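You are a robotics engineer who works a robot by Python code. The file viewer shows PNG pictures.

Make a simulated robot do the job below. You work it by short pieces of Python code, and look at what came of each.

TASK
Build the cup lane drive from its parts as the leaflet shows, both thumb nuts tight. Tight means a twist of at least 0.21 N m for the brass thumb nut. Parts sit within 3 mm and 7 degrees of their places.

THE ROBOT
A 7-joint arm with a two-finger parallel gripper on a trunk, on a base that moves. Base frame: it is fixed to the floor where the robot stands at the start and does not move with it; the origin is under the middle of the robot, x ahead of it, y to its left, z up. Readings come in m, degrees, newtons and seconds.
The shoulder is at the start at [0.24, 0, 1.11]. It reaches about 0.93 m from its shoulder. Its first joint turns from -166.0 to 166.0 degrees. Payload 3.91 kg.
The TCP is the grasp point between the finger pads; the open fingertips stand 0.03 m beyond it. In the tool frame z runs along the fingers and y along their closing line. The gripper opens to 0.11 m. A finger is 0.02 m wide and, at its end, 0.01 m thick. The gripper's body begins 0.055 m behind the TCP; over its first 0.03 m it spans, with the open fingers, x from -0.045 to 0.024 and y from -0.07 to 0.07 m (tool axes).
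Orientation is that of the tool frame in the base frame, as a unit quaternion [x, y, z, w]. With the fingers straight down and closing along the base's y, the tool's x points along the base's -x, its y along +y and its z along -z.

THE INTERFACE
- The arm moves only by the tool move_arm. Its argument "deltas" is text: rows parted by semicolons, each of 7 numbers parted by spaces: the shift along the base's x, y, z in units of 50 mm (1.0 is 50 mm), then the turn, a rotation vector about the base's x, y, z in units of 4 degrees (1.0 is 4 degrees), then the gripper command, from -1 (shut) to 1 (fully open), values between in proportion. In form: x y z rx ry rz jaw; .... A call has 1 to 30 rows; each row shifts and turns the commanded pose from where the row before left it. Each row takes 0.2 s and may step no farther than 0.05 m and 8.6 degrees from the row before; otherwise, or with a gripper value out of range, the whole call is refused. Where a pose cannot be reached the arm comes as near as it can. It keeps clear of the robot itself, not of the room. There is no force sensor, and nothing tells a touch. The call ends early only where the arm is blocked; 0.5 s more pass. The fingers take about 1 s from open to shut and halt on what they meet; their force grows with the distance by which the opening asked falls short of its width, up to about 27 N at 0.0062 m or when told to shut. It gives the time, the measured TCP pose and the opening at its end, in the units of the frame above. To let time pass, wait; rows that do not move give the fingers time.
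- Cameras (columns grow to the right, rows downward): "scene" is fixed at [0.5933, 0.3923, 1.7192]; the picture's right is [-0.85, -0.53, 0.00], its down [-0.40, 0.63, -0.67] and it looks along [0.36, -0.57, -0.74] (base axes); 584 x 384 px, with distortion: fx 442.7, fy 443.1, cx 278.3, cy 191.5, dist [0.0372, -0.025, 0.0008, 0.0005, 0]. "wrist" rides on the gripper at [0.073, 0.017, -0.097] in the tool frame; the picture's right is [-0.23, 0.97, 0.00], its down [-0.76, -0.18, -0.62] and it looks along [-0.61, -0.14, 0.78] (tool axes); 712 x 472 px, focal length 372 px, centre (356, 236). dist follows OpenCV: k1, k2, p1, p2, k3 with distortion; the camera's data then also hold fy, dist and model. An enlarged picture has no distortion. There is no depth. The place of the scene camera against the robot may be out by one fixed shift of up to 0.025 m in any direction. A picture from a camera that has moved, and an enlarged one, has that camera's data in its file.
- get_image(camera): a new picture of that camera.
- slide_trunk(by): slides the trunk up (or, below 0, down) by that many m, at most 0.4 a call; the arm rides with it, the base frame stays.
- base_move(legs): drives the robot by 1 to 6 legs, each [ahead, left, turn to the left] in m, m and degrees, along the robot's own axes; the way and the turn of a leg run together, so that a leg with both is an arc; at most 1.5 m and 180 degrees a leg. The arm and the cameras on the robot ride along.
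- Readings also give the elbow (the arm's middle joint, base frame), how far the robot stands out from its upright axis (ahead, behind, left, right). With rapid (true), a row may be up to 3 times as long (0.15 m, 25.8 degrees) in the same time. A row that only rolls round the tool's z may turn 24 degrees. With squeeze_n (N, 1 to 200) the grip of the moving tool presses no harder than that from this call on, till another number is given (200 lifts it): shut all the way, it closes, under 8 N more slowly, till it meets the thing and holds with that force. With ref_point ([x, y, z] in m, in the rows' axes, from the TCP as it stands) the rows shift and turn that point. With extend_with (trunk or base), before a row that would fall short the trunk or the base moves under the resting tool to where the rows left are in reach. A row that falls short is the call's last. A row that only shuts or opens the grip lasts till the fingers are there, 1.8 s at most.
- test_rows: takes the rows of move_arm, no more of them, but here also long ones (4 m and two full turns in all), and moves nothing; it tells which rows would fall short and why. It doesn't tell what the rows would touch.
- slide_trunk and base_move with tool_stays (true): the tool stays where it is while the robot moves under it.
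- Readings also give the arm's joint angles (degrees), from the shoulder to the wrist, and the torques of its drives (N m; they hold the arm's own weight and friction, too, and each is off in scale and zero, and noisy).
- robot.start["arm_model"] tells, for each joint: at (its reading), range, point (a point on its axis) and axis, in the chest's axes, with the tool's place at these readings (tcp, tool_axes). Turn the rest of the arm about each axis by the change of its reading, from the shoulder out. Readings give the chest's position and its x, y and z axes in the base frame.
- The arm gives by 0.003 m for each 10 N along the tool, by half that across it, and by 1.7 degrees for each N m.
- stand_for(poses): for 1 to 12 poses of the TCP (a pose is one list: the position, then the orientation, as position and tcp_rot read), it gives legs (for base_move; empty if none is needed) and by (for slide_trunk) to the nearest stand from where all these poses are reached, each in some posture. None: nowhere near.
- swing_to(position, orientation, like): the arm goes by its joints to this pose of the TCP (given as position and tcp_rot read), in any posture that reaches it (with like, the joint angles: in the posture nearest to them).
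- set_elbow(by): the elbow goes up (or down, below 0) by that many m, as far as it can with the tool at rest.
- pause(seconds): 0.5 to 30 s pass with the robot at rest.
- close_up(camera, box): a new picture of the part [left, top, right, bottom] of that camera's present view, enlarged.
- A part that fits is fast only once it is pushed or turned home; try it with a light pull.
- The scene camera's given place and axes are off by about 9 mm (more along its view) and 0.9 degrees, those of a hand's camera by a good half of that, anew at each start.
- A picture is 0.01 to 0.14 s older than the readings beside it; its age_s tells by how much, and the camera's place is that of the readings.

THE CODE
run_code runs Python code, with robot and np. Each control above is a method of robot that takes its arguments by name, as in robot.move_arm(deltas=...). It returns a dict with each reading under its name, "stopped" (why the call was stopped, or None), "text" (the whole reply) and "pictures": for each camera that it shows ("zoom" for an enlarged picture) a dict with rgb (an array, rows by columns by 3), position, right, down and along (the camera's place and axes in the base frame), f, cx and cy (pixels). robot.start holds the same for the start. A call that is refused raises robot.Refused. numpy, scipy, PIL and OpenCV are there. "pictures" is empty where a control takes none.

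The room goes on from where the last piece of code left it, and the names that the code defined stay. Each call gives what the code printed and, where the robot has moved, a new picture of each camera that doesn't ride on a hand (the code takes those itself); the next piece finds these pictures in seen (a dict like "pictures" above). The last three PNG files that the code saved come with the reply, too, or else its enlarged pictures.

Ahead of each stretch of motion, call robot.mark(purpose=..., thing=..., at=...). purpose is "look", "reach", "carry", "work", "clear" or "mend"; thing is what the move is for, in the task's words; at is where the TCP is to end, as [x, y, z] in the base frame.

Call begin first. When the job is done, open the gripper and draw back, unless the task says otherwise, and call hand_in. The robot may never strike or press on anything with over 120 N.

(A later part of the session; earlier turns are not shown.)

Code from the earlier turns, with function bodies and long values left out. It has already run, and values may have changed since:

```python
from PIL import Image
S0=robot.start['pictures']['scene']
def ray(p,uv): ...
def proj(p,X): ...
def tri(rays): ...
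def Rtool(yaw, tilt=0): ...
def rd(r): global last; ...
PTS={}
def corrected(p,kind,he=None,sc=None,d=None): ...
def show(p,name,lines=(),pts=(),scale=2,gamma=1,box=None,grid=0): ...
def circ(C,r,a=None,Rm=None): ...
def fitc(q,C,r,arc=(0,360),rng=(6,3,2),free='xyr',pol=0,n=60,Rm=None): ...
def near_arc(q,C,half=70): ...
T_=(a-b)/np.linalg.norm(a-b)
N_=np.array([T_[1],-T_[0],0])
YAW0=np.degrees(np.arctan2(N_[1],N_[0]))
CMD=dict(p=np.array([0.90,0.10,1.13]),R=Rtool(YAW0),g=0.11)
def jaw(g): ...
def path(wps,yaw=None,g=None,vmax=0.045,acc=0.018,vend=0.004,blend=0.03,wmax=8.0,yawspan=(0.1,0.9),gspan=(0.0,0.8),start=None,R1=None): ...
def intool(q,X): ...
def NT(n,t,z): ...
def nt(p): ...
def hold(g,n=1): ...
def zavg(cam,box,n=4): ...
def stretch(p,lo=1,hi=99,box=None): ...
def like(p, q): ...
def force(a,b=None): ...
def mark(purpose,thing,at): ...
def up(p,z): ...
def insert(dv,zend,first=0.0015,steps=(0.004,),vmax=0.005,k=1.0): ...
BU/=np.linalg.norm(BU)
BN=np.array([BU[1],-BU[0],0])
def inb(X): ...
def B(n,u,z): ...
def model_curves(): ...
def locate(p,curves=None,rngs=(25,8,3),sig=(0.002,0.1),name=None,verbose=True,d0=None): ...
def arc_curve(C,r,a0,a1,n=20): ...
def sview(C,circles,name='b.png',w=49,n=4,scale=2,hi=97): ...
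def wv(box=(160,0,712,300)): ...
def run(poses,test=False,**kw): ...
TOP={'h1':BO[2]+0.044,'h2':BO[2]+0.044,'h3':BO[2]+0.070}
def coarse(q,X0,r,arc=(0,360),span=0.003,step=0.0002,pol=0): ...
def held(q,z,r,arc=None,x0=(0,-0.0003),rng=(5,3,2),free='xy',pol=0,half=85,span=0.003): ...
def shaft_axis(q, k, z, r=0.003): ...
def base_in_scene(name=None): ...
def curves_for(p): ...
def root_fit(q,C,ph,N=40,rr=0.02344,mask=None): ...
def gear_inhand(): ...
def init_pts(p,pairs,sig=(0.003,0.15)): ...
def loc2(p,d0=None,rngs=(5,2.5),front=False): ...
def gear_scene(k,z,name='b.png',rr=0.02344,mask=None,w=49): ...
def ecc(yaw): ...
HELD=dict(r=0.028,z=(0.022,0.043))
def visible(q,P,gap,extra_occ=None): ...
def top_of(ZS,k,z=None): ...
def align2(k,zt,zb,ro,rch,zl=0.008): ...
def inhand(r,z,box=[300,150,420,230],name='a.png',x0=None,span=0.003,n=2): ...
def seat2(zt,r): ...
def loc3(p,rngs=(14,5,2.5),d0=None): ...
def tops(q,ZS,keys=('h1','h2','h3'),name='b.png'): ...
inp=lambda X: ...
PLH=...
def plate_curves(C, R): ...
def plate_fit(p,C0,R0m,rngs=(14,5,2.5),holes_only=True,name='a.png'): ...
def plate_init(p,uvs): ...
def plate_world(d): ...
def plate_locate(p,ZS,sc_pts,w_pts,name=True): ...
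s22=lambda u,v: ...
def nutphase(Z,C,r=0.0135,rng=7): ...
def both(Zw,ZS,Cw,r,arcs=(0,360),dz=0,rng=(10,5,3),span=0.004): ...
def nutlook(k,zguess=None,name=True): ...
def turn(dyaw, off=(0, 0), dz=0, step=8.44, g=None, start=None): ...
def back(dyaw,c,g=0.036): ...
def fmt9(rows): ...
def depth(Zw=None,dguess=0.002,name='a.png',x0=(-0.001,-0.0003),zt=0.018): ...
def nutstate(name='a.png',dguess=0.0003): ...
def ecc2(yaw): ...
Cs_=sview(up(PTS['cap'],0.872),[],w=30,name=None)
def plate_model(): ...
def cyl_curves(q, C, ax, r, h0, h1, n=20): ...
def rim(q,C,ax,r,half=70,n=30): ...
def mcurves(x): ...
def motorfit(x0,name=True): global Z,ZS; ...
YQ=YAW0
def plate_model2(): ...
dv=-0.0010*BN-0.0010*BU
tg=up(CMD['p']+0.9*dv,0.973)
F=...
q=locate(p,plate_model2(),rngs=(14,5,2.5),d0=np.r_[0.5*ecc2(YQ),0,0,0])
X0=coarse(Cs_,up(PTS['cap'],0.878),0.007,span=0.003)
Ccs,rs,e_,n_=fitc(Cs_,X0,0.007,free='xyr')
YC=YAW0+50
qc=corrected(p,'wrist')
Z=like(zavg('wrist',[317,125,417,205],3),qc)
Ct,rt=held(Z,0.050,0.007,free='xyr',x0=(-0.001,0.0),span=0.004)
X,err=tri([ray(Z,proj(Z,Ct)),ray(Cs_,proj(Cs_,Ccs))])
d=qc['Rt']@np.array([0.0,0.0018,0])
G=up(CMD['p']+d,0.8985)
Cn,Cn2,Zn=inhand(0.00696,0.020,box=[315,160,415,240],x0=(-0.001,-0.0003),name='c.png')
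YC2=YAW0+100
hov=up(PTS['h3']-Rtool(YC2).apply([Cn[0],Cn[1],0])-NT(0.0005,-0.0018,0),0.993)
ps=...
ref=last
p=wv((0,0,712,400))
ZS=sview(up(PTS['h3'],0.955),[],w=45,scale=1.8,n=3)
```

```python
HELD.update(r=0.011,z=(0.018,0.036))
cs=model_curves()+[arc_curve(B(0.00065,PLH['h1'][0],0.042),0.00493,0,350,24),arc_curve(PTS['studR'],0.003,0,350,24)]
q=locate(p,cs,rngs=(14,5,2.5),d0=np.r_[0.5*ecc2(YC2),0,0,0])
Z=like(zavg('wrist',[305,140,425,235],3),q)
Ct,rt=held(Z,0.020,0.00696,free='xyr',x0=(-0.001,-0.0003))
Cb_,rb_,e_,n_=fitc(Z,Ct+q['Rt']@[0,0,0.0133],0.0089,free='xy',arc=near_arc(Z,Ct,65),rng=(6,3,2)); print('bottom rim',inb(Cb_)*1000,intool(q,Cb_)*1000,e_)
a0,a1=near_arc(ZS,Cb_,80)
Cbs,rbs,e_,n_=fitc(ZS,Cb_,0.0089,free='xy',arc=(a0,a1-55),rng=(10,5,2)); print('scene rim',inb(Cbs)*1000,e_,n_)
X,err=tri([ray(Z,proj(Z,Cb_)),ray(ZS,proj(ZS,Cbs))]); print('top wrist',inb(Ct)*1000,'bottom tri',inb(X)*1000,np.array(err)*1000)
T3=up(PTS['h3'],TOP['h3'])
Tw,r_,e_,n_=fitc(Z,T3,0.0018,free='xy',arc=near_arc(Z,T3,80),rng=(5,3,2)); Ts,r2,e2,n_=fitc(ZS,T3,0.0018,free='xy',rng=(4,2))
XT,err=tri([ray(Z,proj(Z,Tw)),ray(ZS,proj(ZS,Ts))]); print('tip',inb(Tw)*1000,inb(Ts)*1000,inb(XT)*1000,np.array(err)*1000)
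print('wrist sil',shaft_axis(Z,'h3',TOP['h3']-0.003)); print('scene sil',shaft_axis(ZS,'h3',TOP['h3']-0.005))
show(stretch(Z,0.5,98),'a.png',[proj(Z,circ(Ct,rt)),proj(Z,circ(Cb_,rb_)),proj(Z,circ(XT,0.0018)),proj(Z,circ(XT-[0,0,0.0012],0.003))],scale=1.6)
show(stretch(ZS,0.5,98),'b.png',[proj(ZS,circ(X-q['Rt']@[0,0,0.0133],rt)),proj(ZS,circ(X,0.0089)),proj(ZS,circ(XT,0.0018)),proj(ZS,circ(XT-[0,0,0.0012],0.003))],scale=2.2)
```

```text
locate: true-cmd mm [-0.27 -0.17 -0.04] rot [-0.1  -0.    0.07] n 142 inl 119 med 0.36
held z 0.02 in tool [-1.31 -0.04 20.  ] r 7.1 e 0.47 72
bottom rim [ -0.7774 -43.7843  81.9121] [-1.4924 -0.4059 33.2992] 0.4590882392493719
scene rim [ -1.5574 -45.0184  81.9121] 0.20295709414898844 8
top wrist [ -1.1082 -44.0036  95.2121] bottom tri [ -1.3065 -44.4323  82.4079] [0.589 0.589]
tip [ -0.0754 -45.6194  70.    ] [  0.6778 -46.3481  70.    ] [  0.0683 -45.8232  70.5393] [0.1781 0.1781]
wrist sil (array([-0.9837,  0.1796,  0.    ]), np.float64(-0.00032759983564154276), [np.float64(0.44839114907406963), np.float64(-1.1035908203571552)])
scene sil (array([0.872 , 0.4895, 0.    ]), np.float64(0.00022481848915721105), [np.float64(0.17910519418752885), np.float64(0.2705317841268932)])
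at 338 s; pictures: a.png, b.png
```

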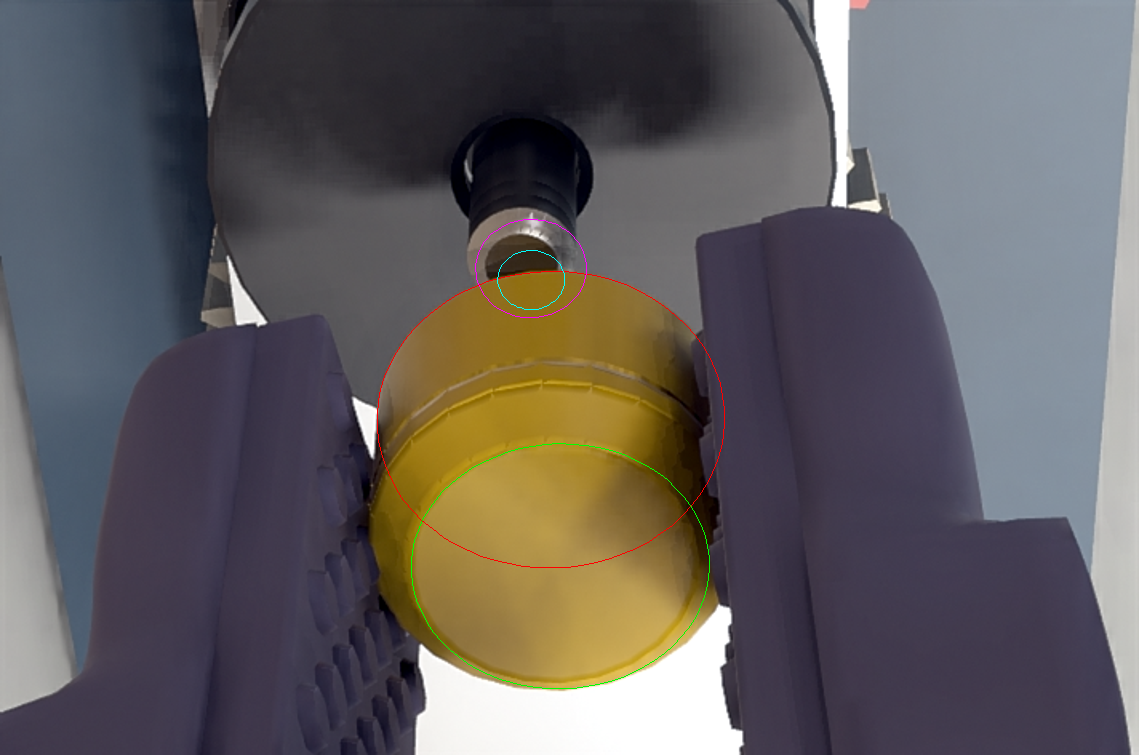

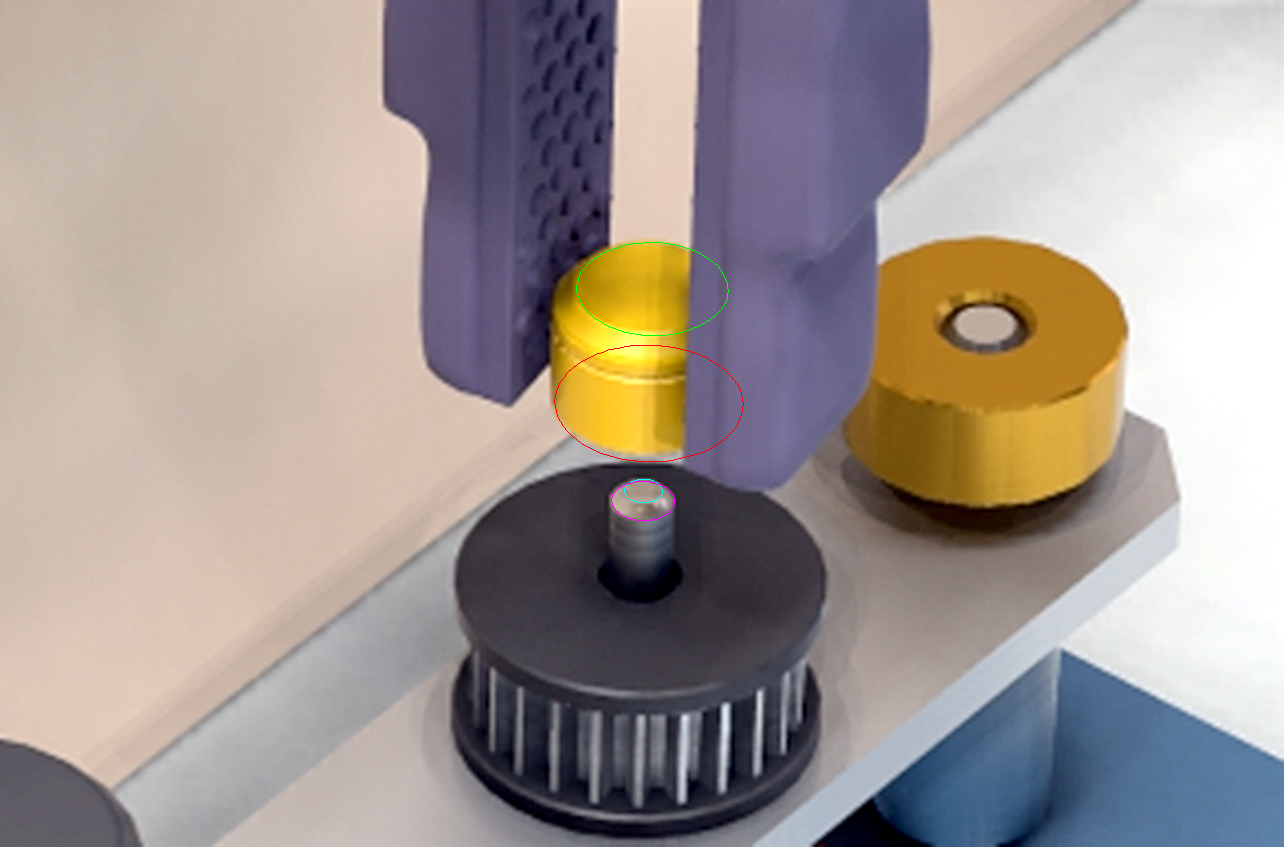

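```python
dv=0.00135*BN-0.0019*BU
tg=up(CMD['p']+0.9*dv,0.9775)
mark('carry','cap',up(tg,0.970))
run(path([up(tg,0.986),tg],vmax=0.004,blend=0.003,vend=0.002)); F=force(ref)
def caplook():
    p=wv((0,0,712,400)); q=locate(p,cs,rngs=(14,5,2.5),d0=np.r_[0.5*ecc2(YC2),0,0,0])
    Z=like(zavg('wrist',[305,140,425,235],3),q)
    X0=q['t']+q['Rt']@[-0.00095,-0.00035,0.020]
    Ct,rt,e_,n_=fitc(Z,X0,0.00696,free='z',arc=near_arc(Z,X0,60),rng=(6,3,2)); print('top',inb(Ct)*1000,'in tool',intool(q,Ct)*1000,e_)
    show(stretch(Z,0.5,98),'a.png',[proj(Z,circ(Ct,rt))],scale=1.4)
    ZS=sview(up(PTS['h3'],0.945),[(Ct,rt),(Ct-[0,0,0.0126],0.0089),(B(0.0005,-0.0463,0.0604),0.0089)],w=36,scale=1.8,n=3)
    return q,Ct,ZS
q,Ct,ZS=caplook()
```

```text
t 339.9 p [1.0721, -0.4566, 0.9796] q [0.718, -0.696, 0.001, -0.001] gap 0.0166 stop None
  J [68.0, 88.7, -86.1, 74.6, 87.6, -93.3, -85.4] T [0.06, 21.42, 8.26, 1.19, -0.03, 0.13, -0.01]
  err mm [-1.  -0.   2.1] deg [ 0.   -0.16 -0.04] elbow [0.7091, -0.4616, 1.1667]
  force on hand (n,t,z) [ 0.  -0.3  0. ] dT [-0.34 -0.3   0.34  0.04  0.   -0.04  0.01]
locate: true-cmd mm [-0.03 -0.37  0.42] rot [-0.01 -0.05 -0.05] n 147 inl 130 med 0.36
top [  0.7526 -46.1459  80.5714] in tool [-0.9499 -0.3504 19.6023] 0.5825360484725872
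at 340 s; pictures: scene, a.png, b.png
```

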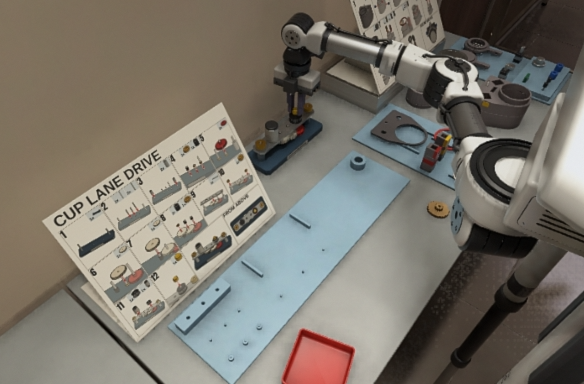

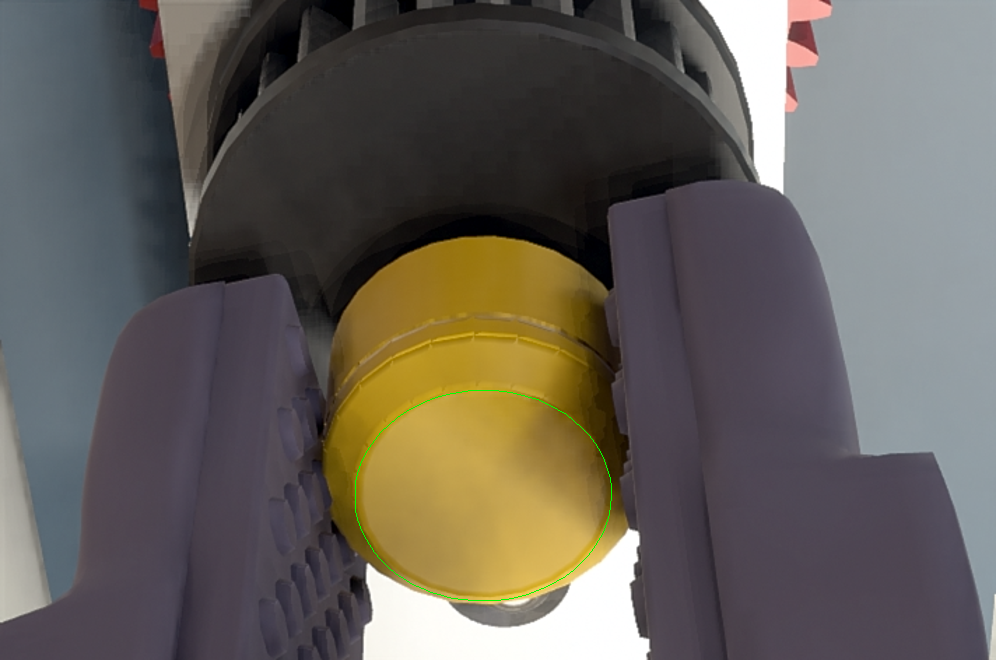

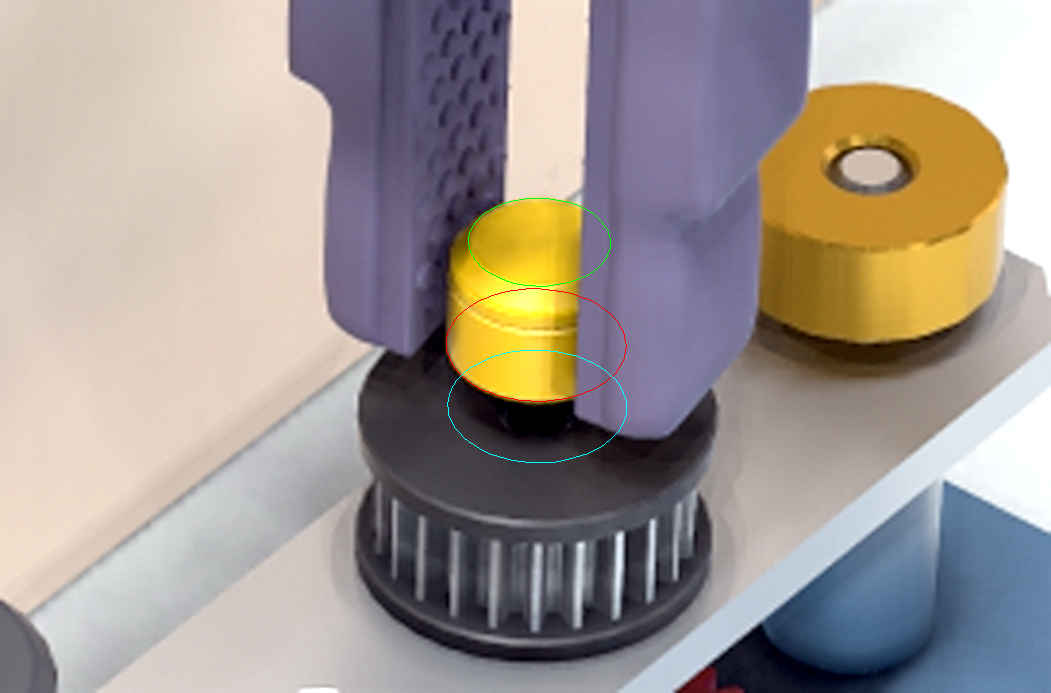

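```python
mark('work','cap',up(CMD['p'],0.9685))
run(insert(np.zeros(3),0.9685,first=0.002,vmax=0.003)); F=force(ref)
q,Ct,ZS=caplook()
```

```text
t 341.0 p [1.0736, -0.4562, 0.9714] q [0.718, -0.696, 0.001, -0.001] gap 0.0166 stop None
  J [67.9, 88.0, -86.3, 74.4, 87.0, -92.8, -85.6] T [-0.54, 19.16, 6.96, 0.94, 0.02, 0.11, -0.09]
  err mm [0.5 0.4 2.9] deg [ 0.   -0.16 -0.04] elbow [0.7106, -0.4597, 1.1627]
  force on hand (n,t,z) [-0.1 -0.8  4.2] dT [-0.94 -2.56 -0.96 -0.21  0.05 -0.06 -0.07]
locate: true-cmd mm [ 0.41 -0.89  2.83] rot [-0.08 -0.12 -0.06] n 130 inl 120 med 0.33
top [  1.2835 -46.6312  73.9885] in tool [-0.9494 -0.3508 19.5952] 0.5688005518775145
at 341 s; pictures: scene, a.png, b.png
```

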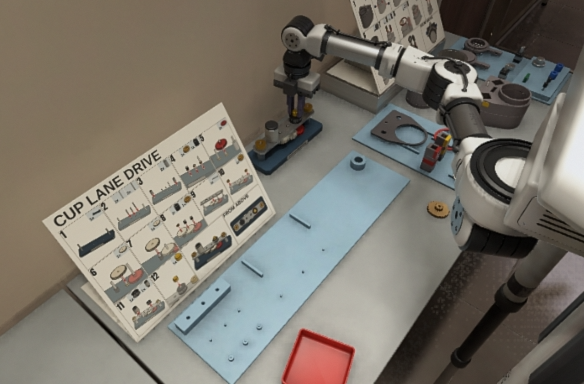

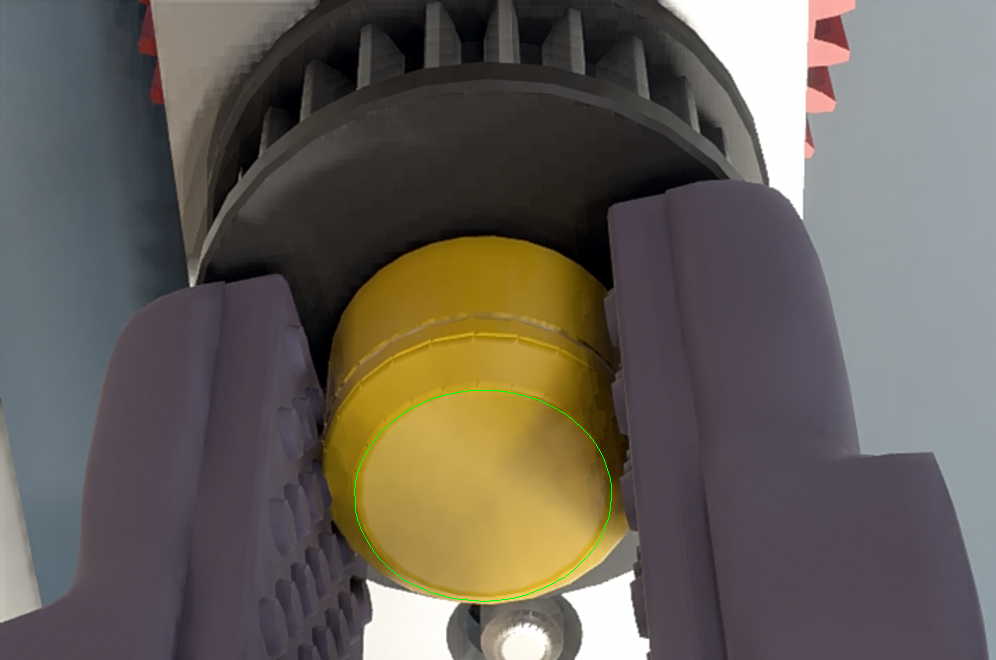

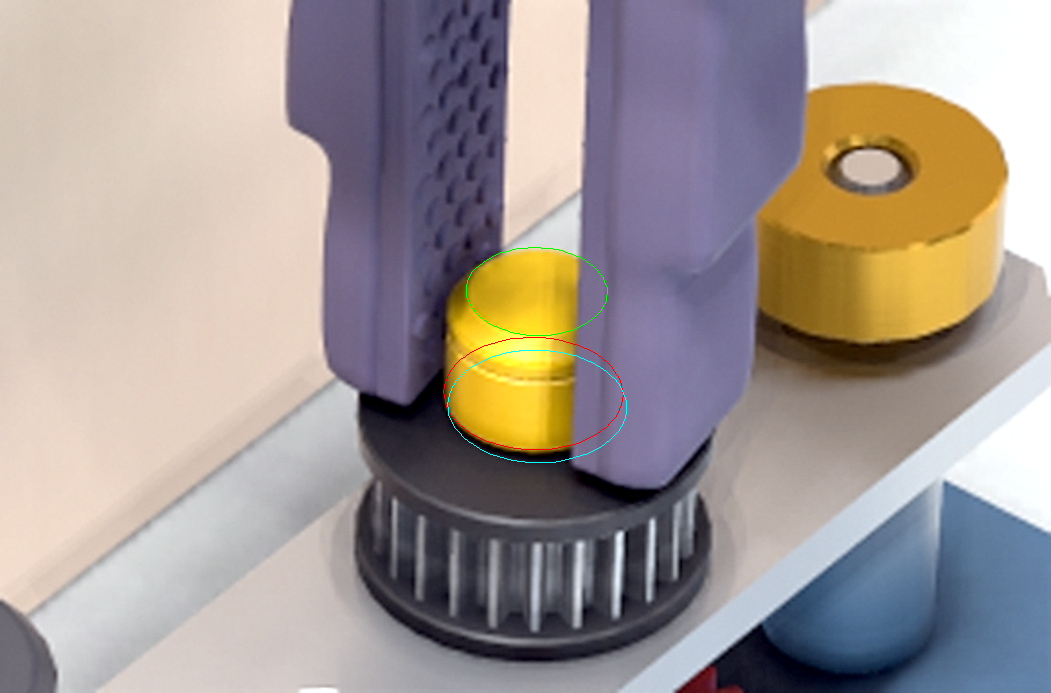

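```python
mark('work','cap',up(CMD['p'],0.962))
run(insert(np.zeros(3),0.962,first=0.002,vmax=0.003)); F=force(ref)
ZS0=ZS; q,Ct,ZS=caplook()
```

```text
t 341.7 p [1.0734, -0.4559, 0.9714] q [0.718, -0.696, 0.005, -0.001] gap 0.0166 stop None
  J [67.9, 87.8, -86.2, 74.4, 86.7, -92.7, -85.6] T [0.24, 12.64, 2.24, 0.79, -0.13, 0.31, 0.01]
  err mm [0.3 0.7 9.4] deg [-0.32 -0.49 -0.04] elbow [0.714, -0.4638, 1.1576]
  force on hand (n,t,z) [-1.  -0.  17.6] dT [-0.16 -9.08 -5.68 -0.36 -0.1   0.14  0.03]
locate: true-cmd mm [-0.19 -1.09  9.09] rot [-0.23 -0.4  -0.03] n 124 inl 110 med 0.28
top [  0.8198 -46.9486  73.7979] in tool [-0.948  -0.3531 19.5445] 0.6318228383317335
at 342 s; pictures: scene, a.png, b.png
```

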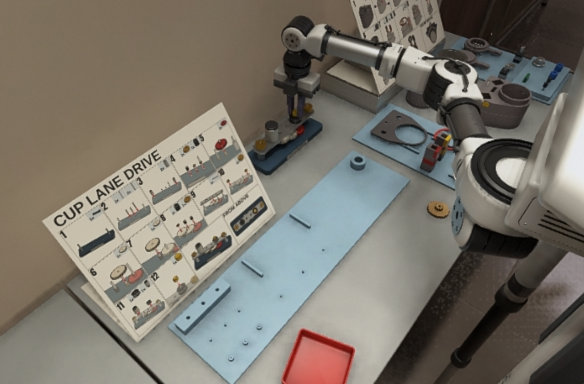

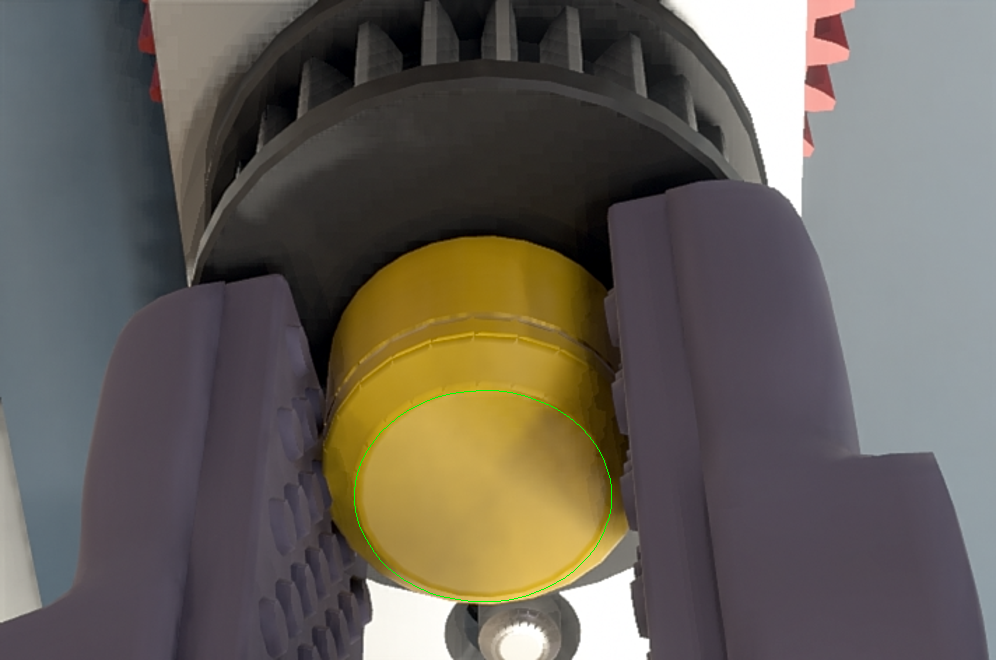

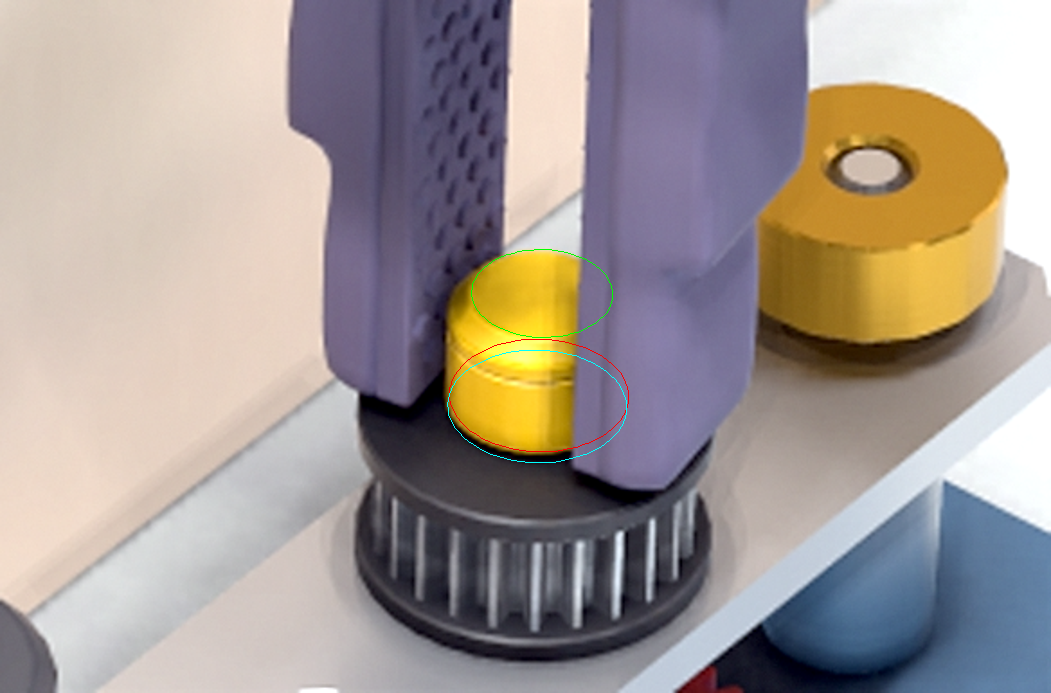

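```python
end=NT(0.99,-0.30,1.07)
mark('clear','cap',end)
run([(up(CMD['p'],0.9708),CMD['R'],0.0),(up(CMD['p'],0.9708),CMD['R'],0.032)])
ps=path([up(CMD['p'],1.045),end],g=0.07,gspan=(0.25,0.9),blend=0.03)
run(ps)
Zb=sview(B(0,0,0.045),[],w=110,scale=2.4,n=4,name='b.png')
p=wv((0,0,712,400)); show(p,'a.png',scale=0.6)
base_in_scene();
```

```text
t 342.6 p [1.072, -0.4563, 0.9721] q [0.718, -0.696, 0.001, -0.002] gap 0.0319 stop None
  J [67.9, 87.8, -86.0, 74.3, 86.9, -93.1, -85.7] T [0.39, 21.36, 8.04, 1.15, -0.02, 0.14, -0.01]
  err mm [-1.1  0.3  1.3] deg [ 0.08 -0.24 -0.04] elbow [0.7084, -0.462, 1.1603]
t 345.3 p [0.9383, -0.4364, 1.0706] q [0.718, -0.696, 0.002, 0.002] gap 0.069 stop None
  J [88.7, 97.0, -79.0, 102.5, 99.1, -99.1, -76.7] T [-0.47, 18.0, 8.89, -1.01, 0.08, 0.0, -0.04]
  err mm [1.  1.3 0.6] deg [-0.32 -0.01 -0.04] elbow [0.5869, -0.4974, 1.2124]
base edge shifts mm [(0.0, 0.33, 0.32), (1.0, 0.17, 0.31), (2.0, -0.06, -0.11), (4.0, -0.22, 1.31), (5.0, 1.64, 0.74), (6.0, -0.09, 0.12), (7.0, 0.3, 0.36)]
at 345 s; pictures: scene, b.png, a.png
```

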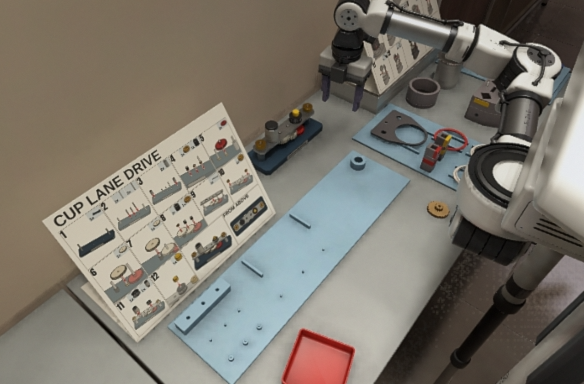

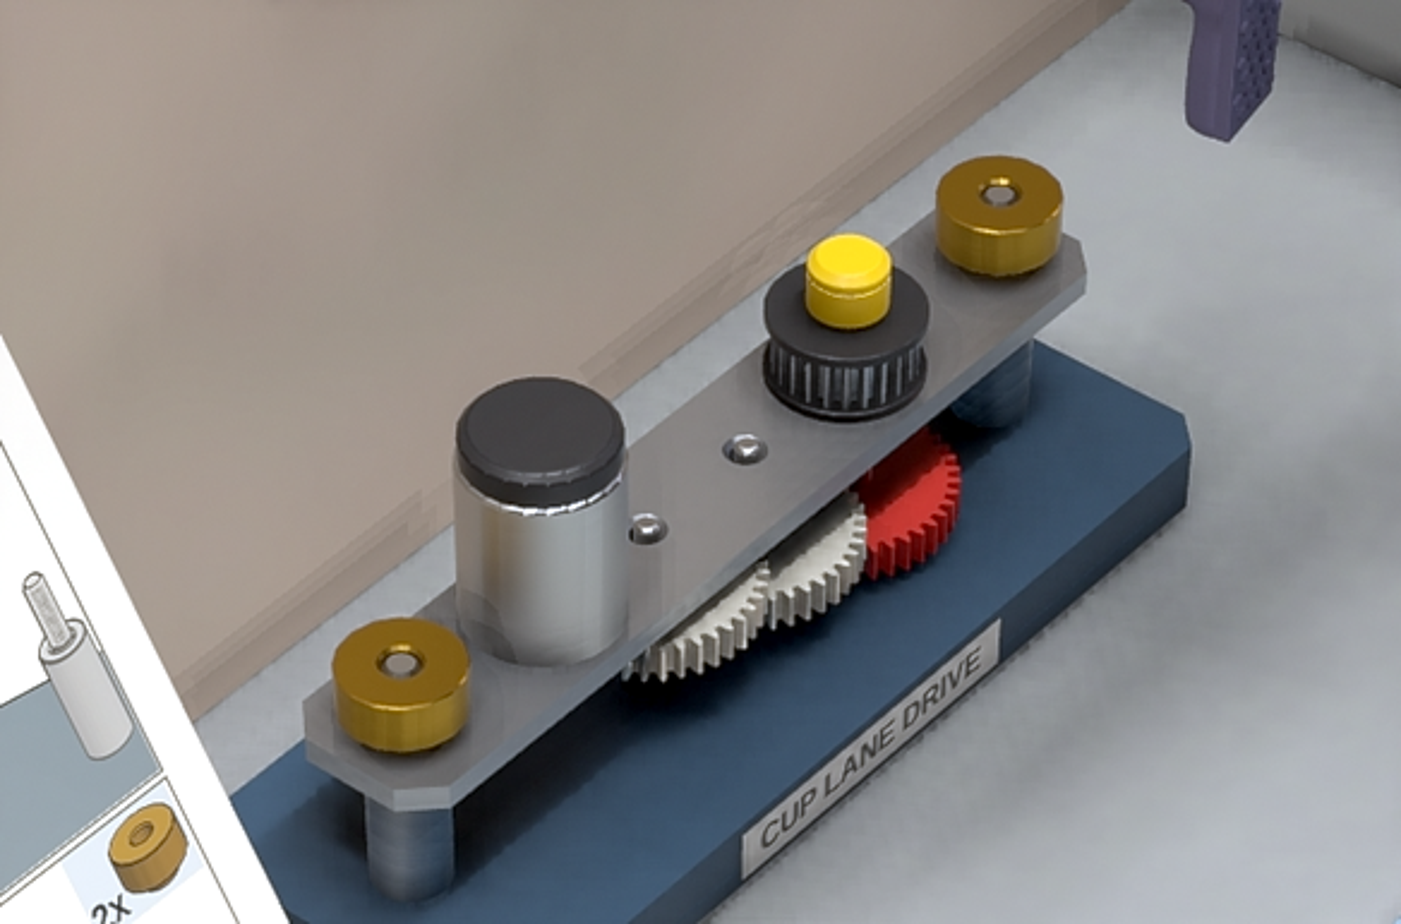

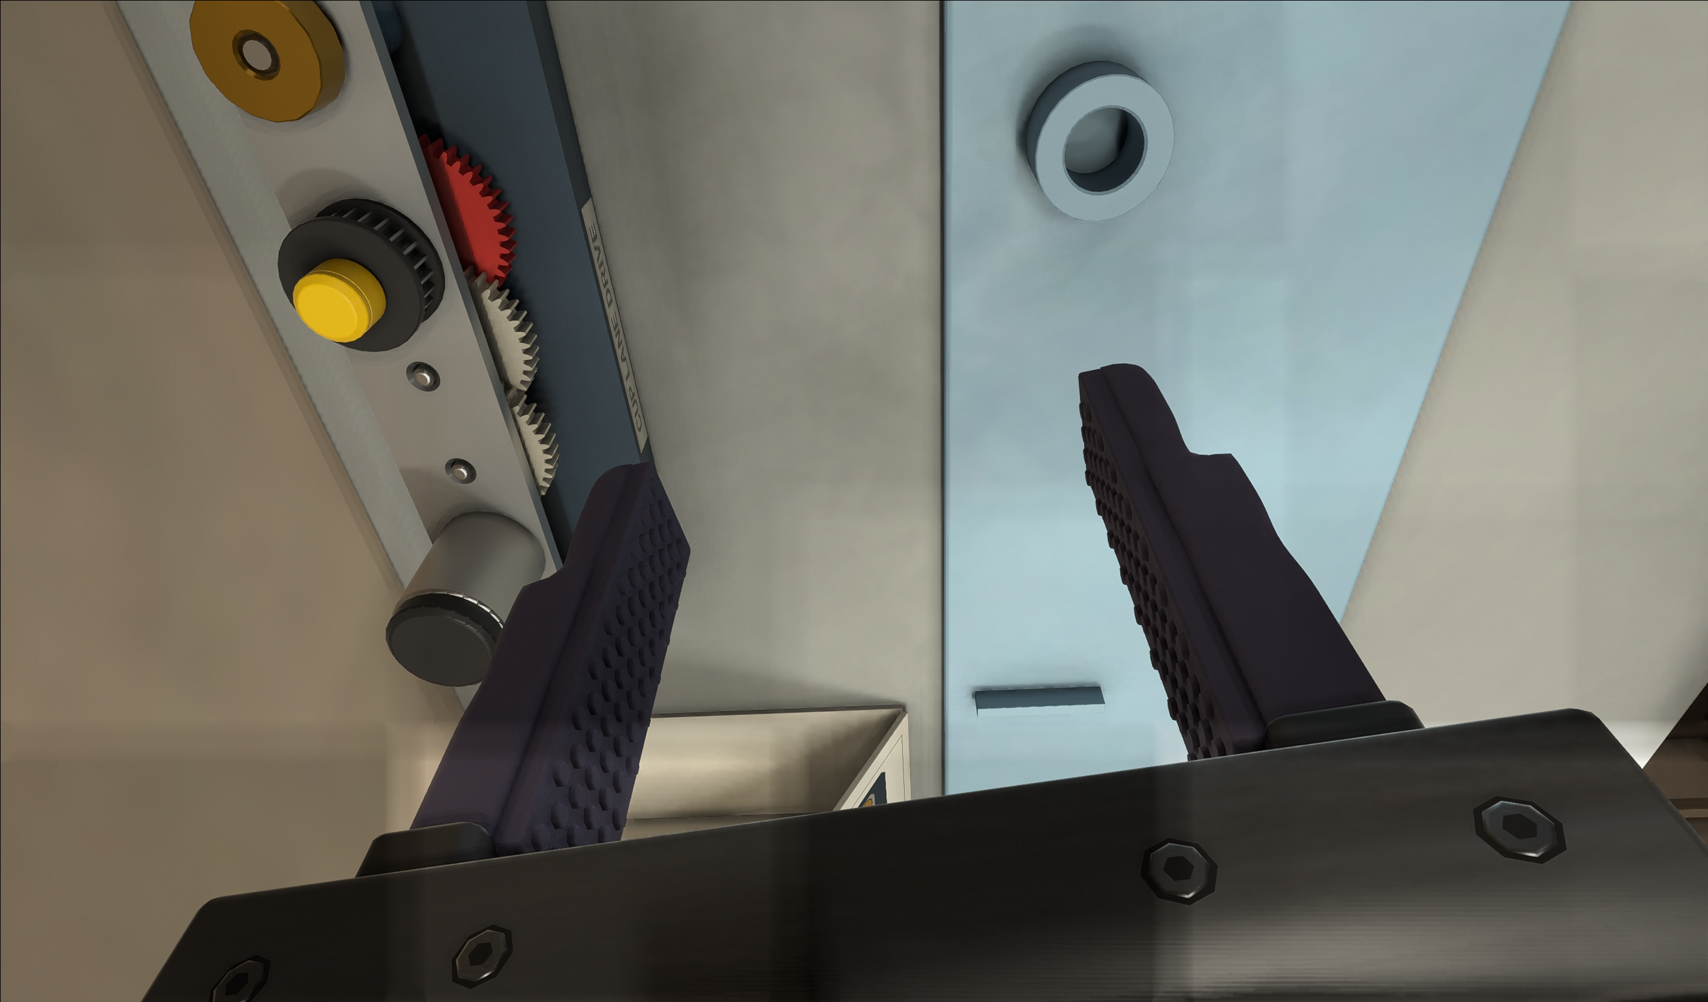

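```python
HELD.update(r=0,z=(0.02,0.037))
q=locate(p,plate_model2(),rngs=(14,5,2.5),d0=np.zeros(6))
def tricirc(C,r,box,label):
    Zw=like(zavg('wrist',box,3),q); Zs=sview(C,[],w=45,name=None,n=3)
    Cw,rw,e1,_=fitc(Zw,coarse(Zw,C,r,span=0.002),r,free='xyr',rng=(4,2)); Cs,rs,e2,_=fitc(Zs,coarse(Zs,C,r,span=0.002),r,free='xyr',rng=(3,2))
    X,err=tri([ray(Zw,proj(Zw,Cw)),ray(Zs,proj(Zs,Cs))]); print(label,(inb(X)*1000).round(1),np.round(np.array(err)*1000,2)); return Zw,Cw
Zw,Cw=tricirc(up(PTS['studR'],0.9366),0.005,[60,0,160,66],'right nut top')
fl=nutphase(Zw,Cw,0.0136,rng=6); print('right nut angle mod 22.5 now',round((fl-YAW0)%22.5,1),'(2.5 when tightened)')
tricirc(B(0.0006,-0.0462,0.0738),0.00696,[95,85,195,151],'cap top');
now=robot.get_image(camera='scene')['pictures']['scene']['rgb']
Image.fromarray(np.vstack([S0['rgb'],now])).resize((1168,1536),Image.LANCZOS).save('a.png')
```

```text
locate: true-cmd mm [ 2.01  0.12 -2.64] rot [-0.22  0.   -0.09] n 83 inl 66 med 0.44
right nut top [ -1.1 -99.1  59.8] [0.28 0.28]
[(12, 0.038, 9.7), (16, 0.089, 5.8), (18, 0.032, 6.1), (20, 0.029, 3.4), (24, 0.006, -1.8)]
right nut angle mod 22.5 now 2.7 (2.5 when tightened)
cap top [ -0.3 -45.5  74.5] [0.21 0.21]
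at 345 s; pictures: a.png
```

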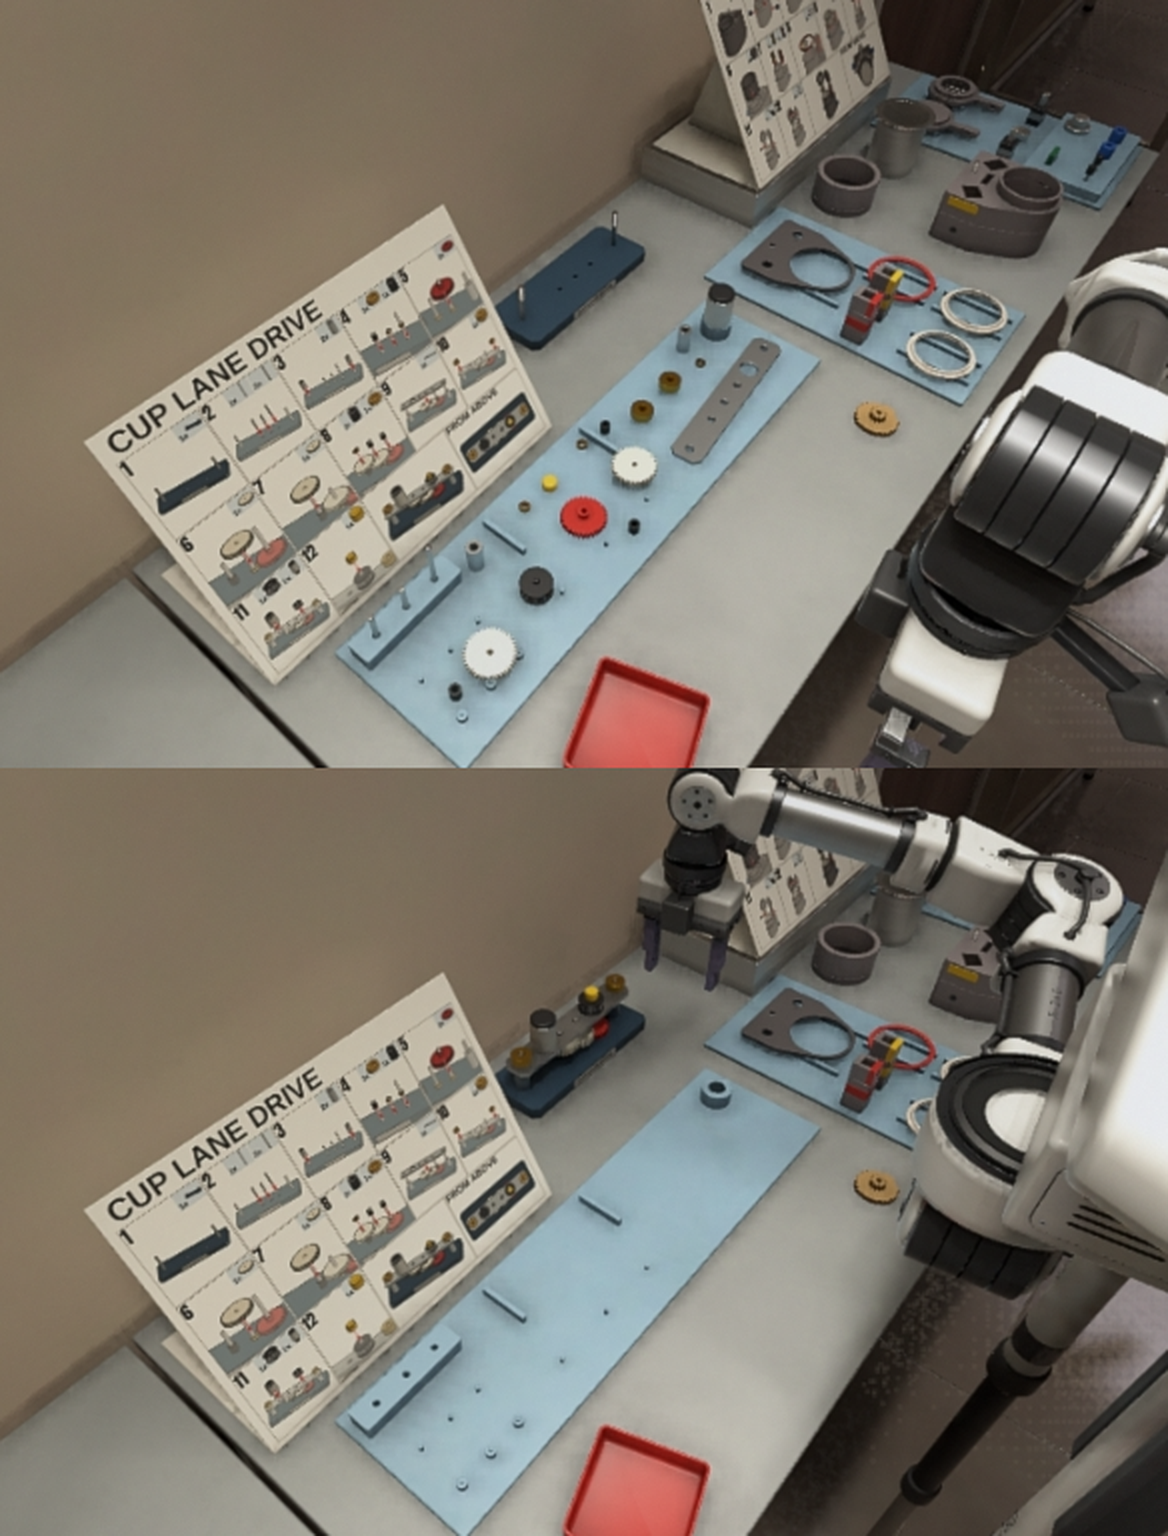

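Request:
hand_in()

```text
Handed in.
```

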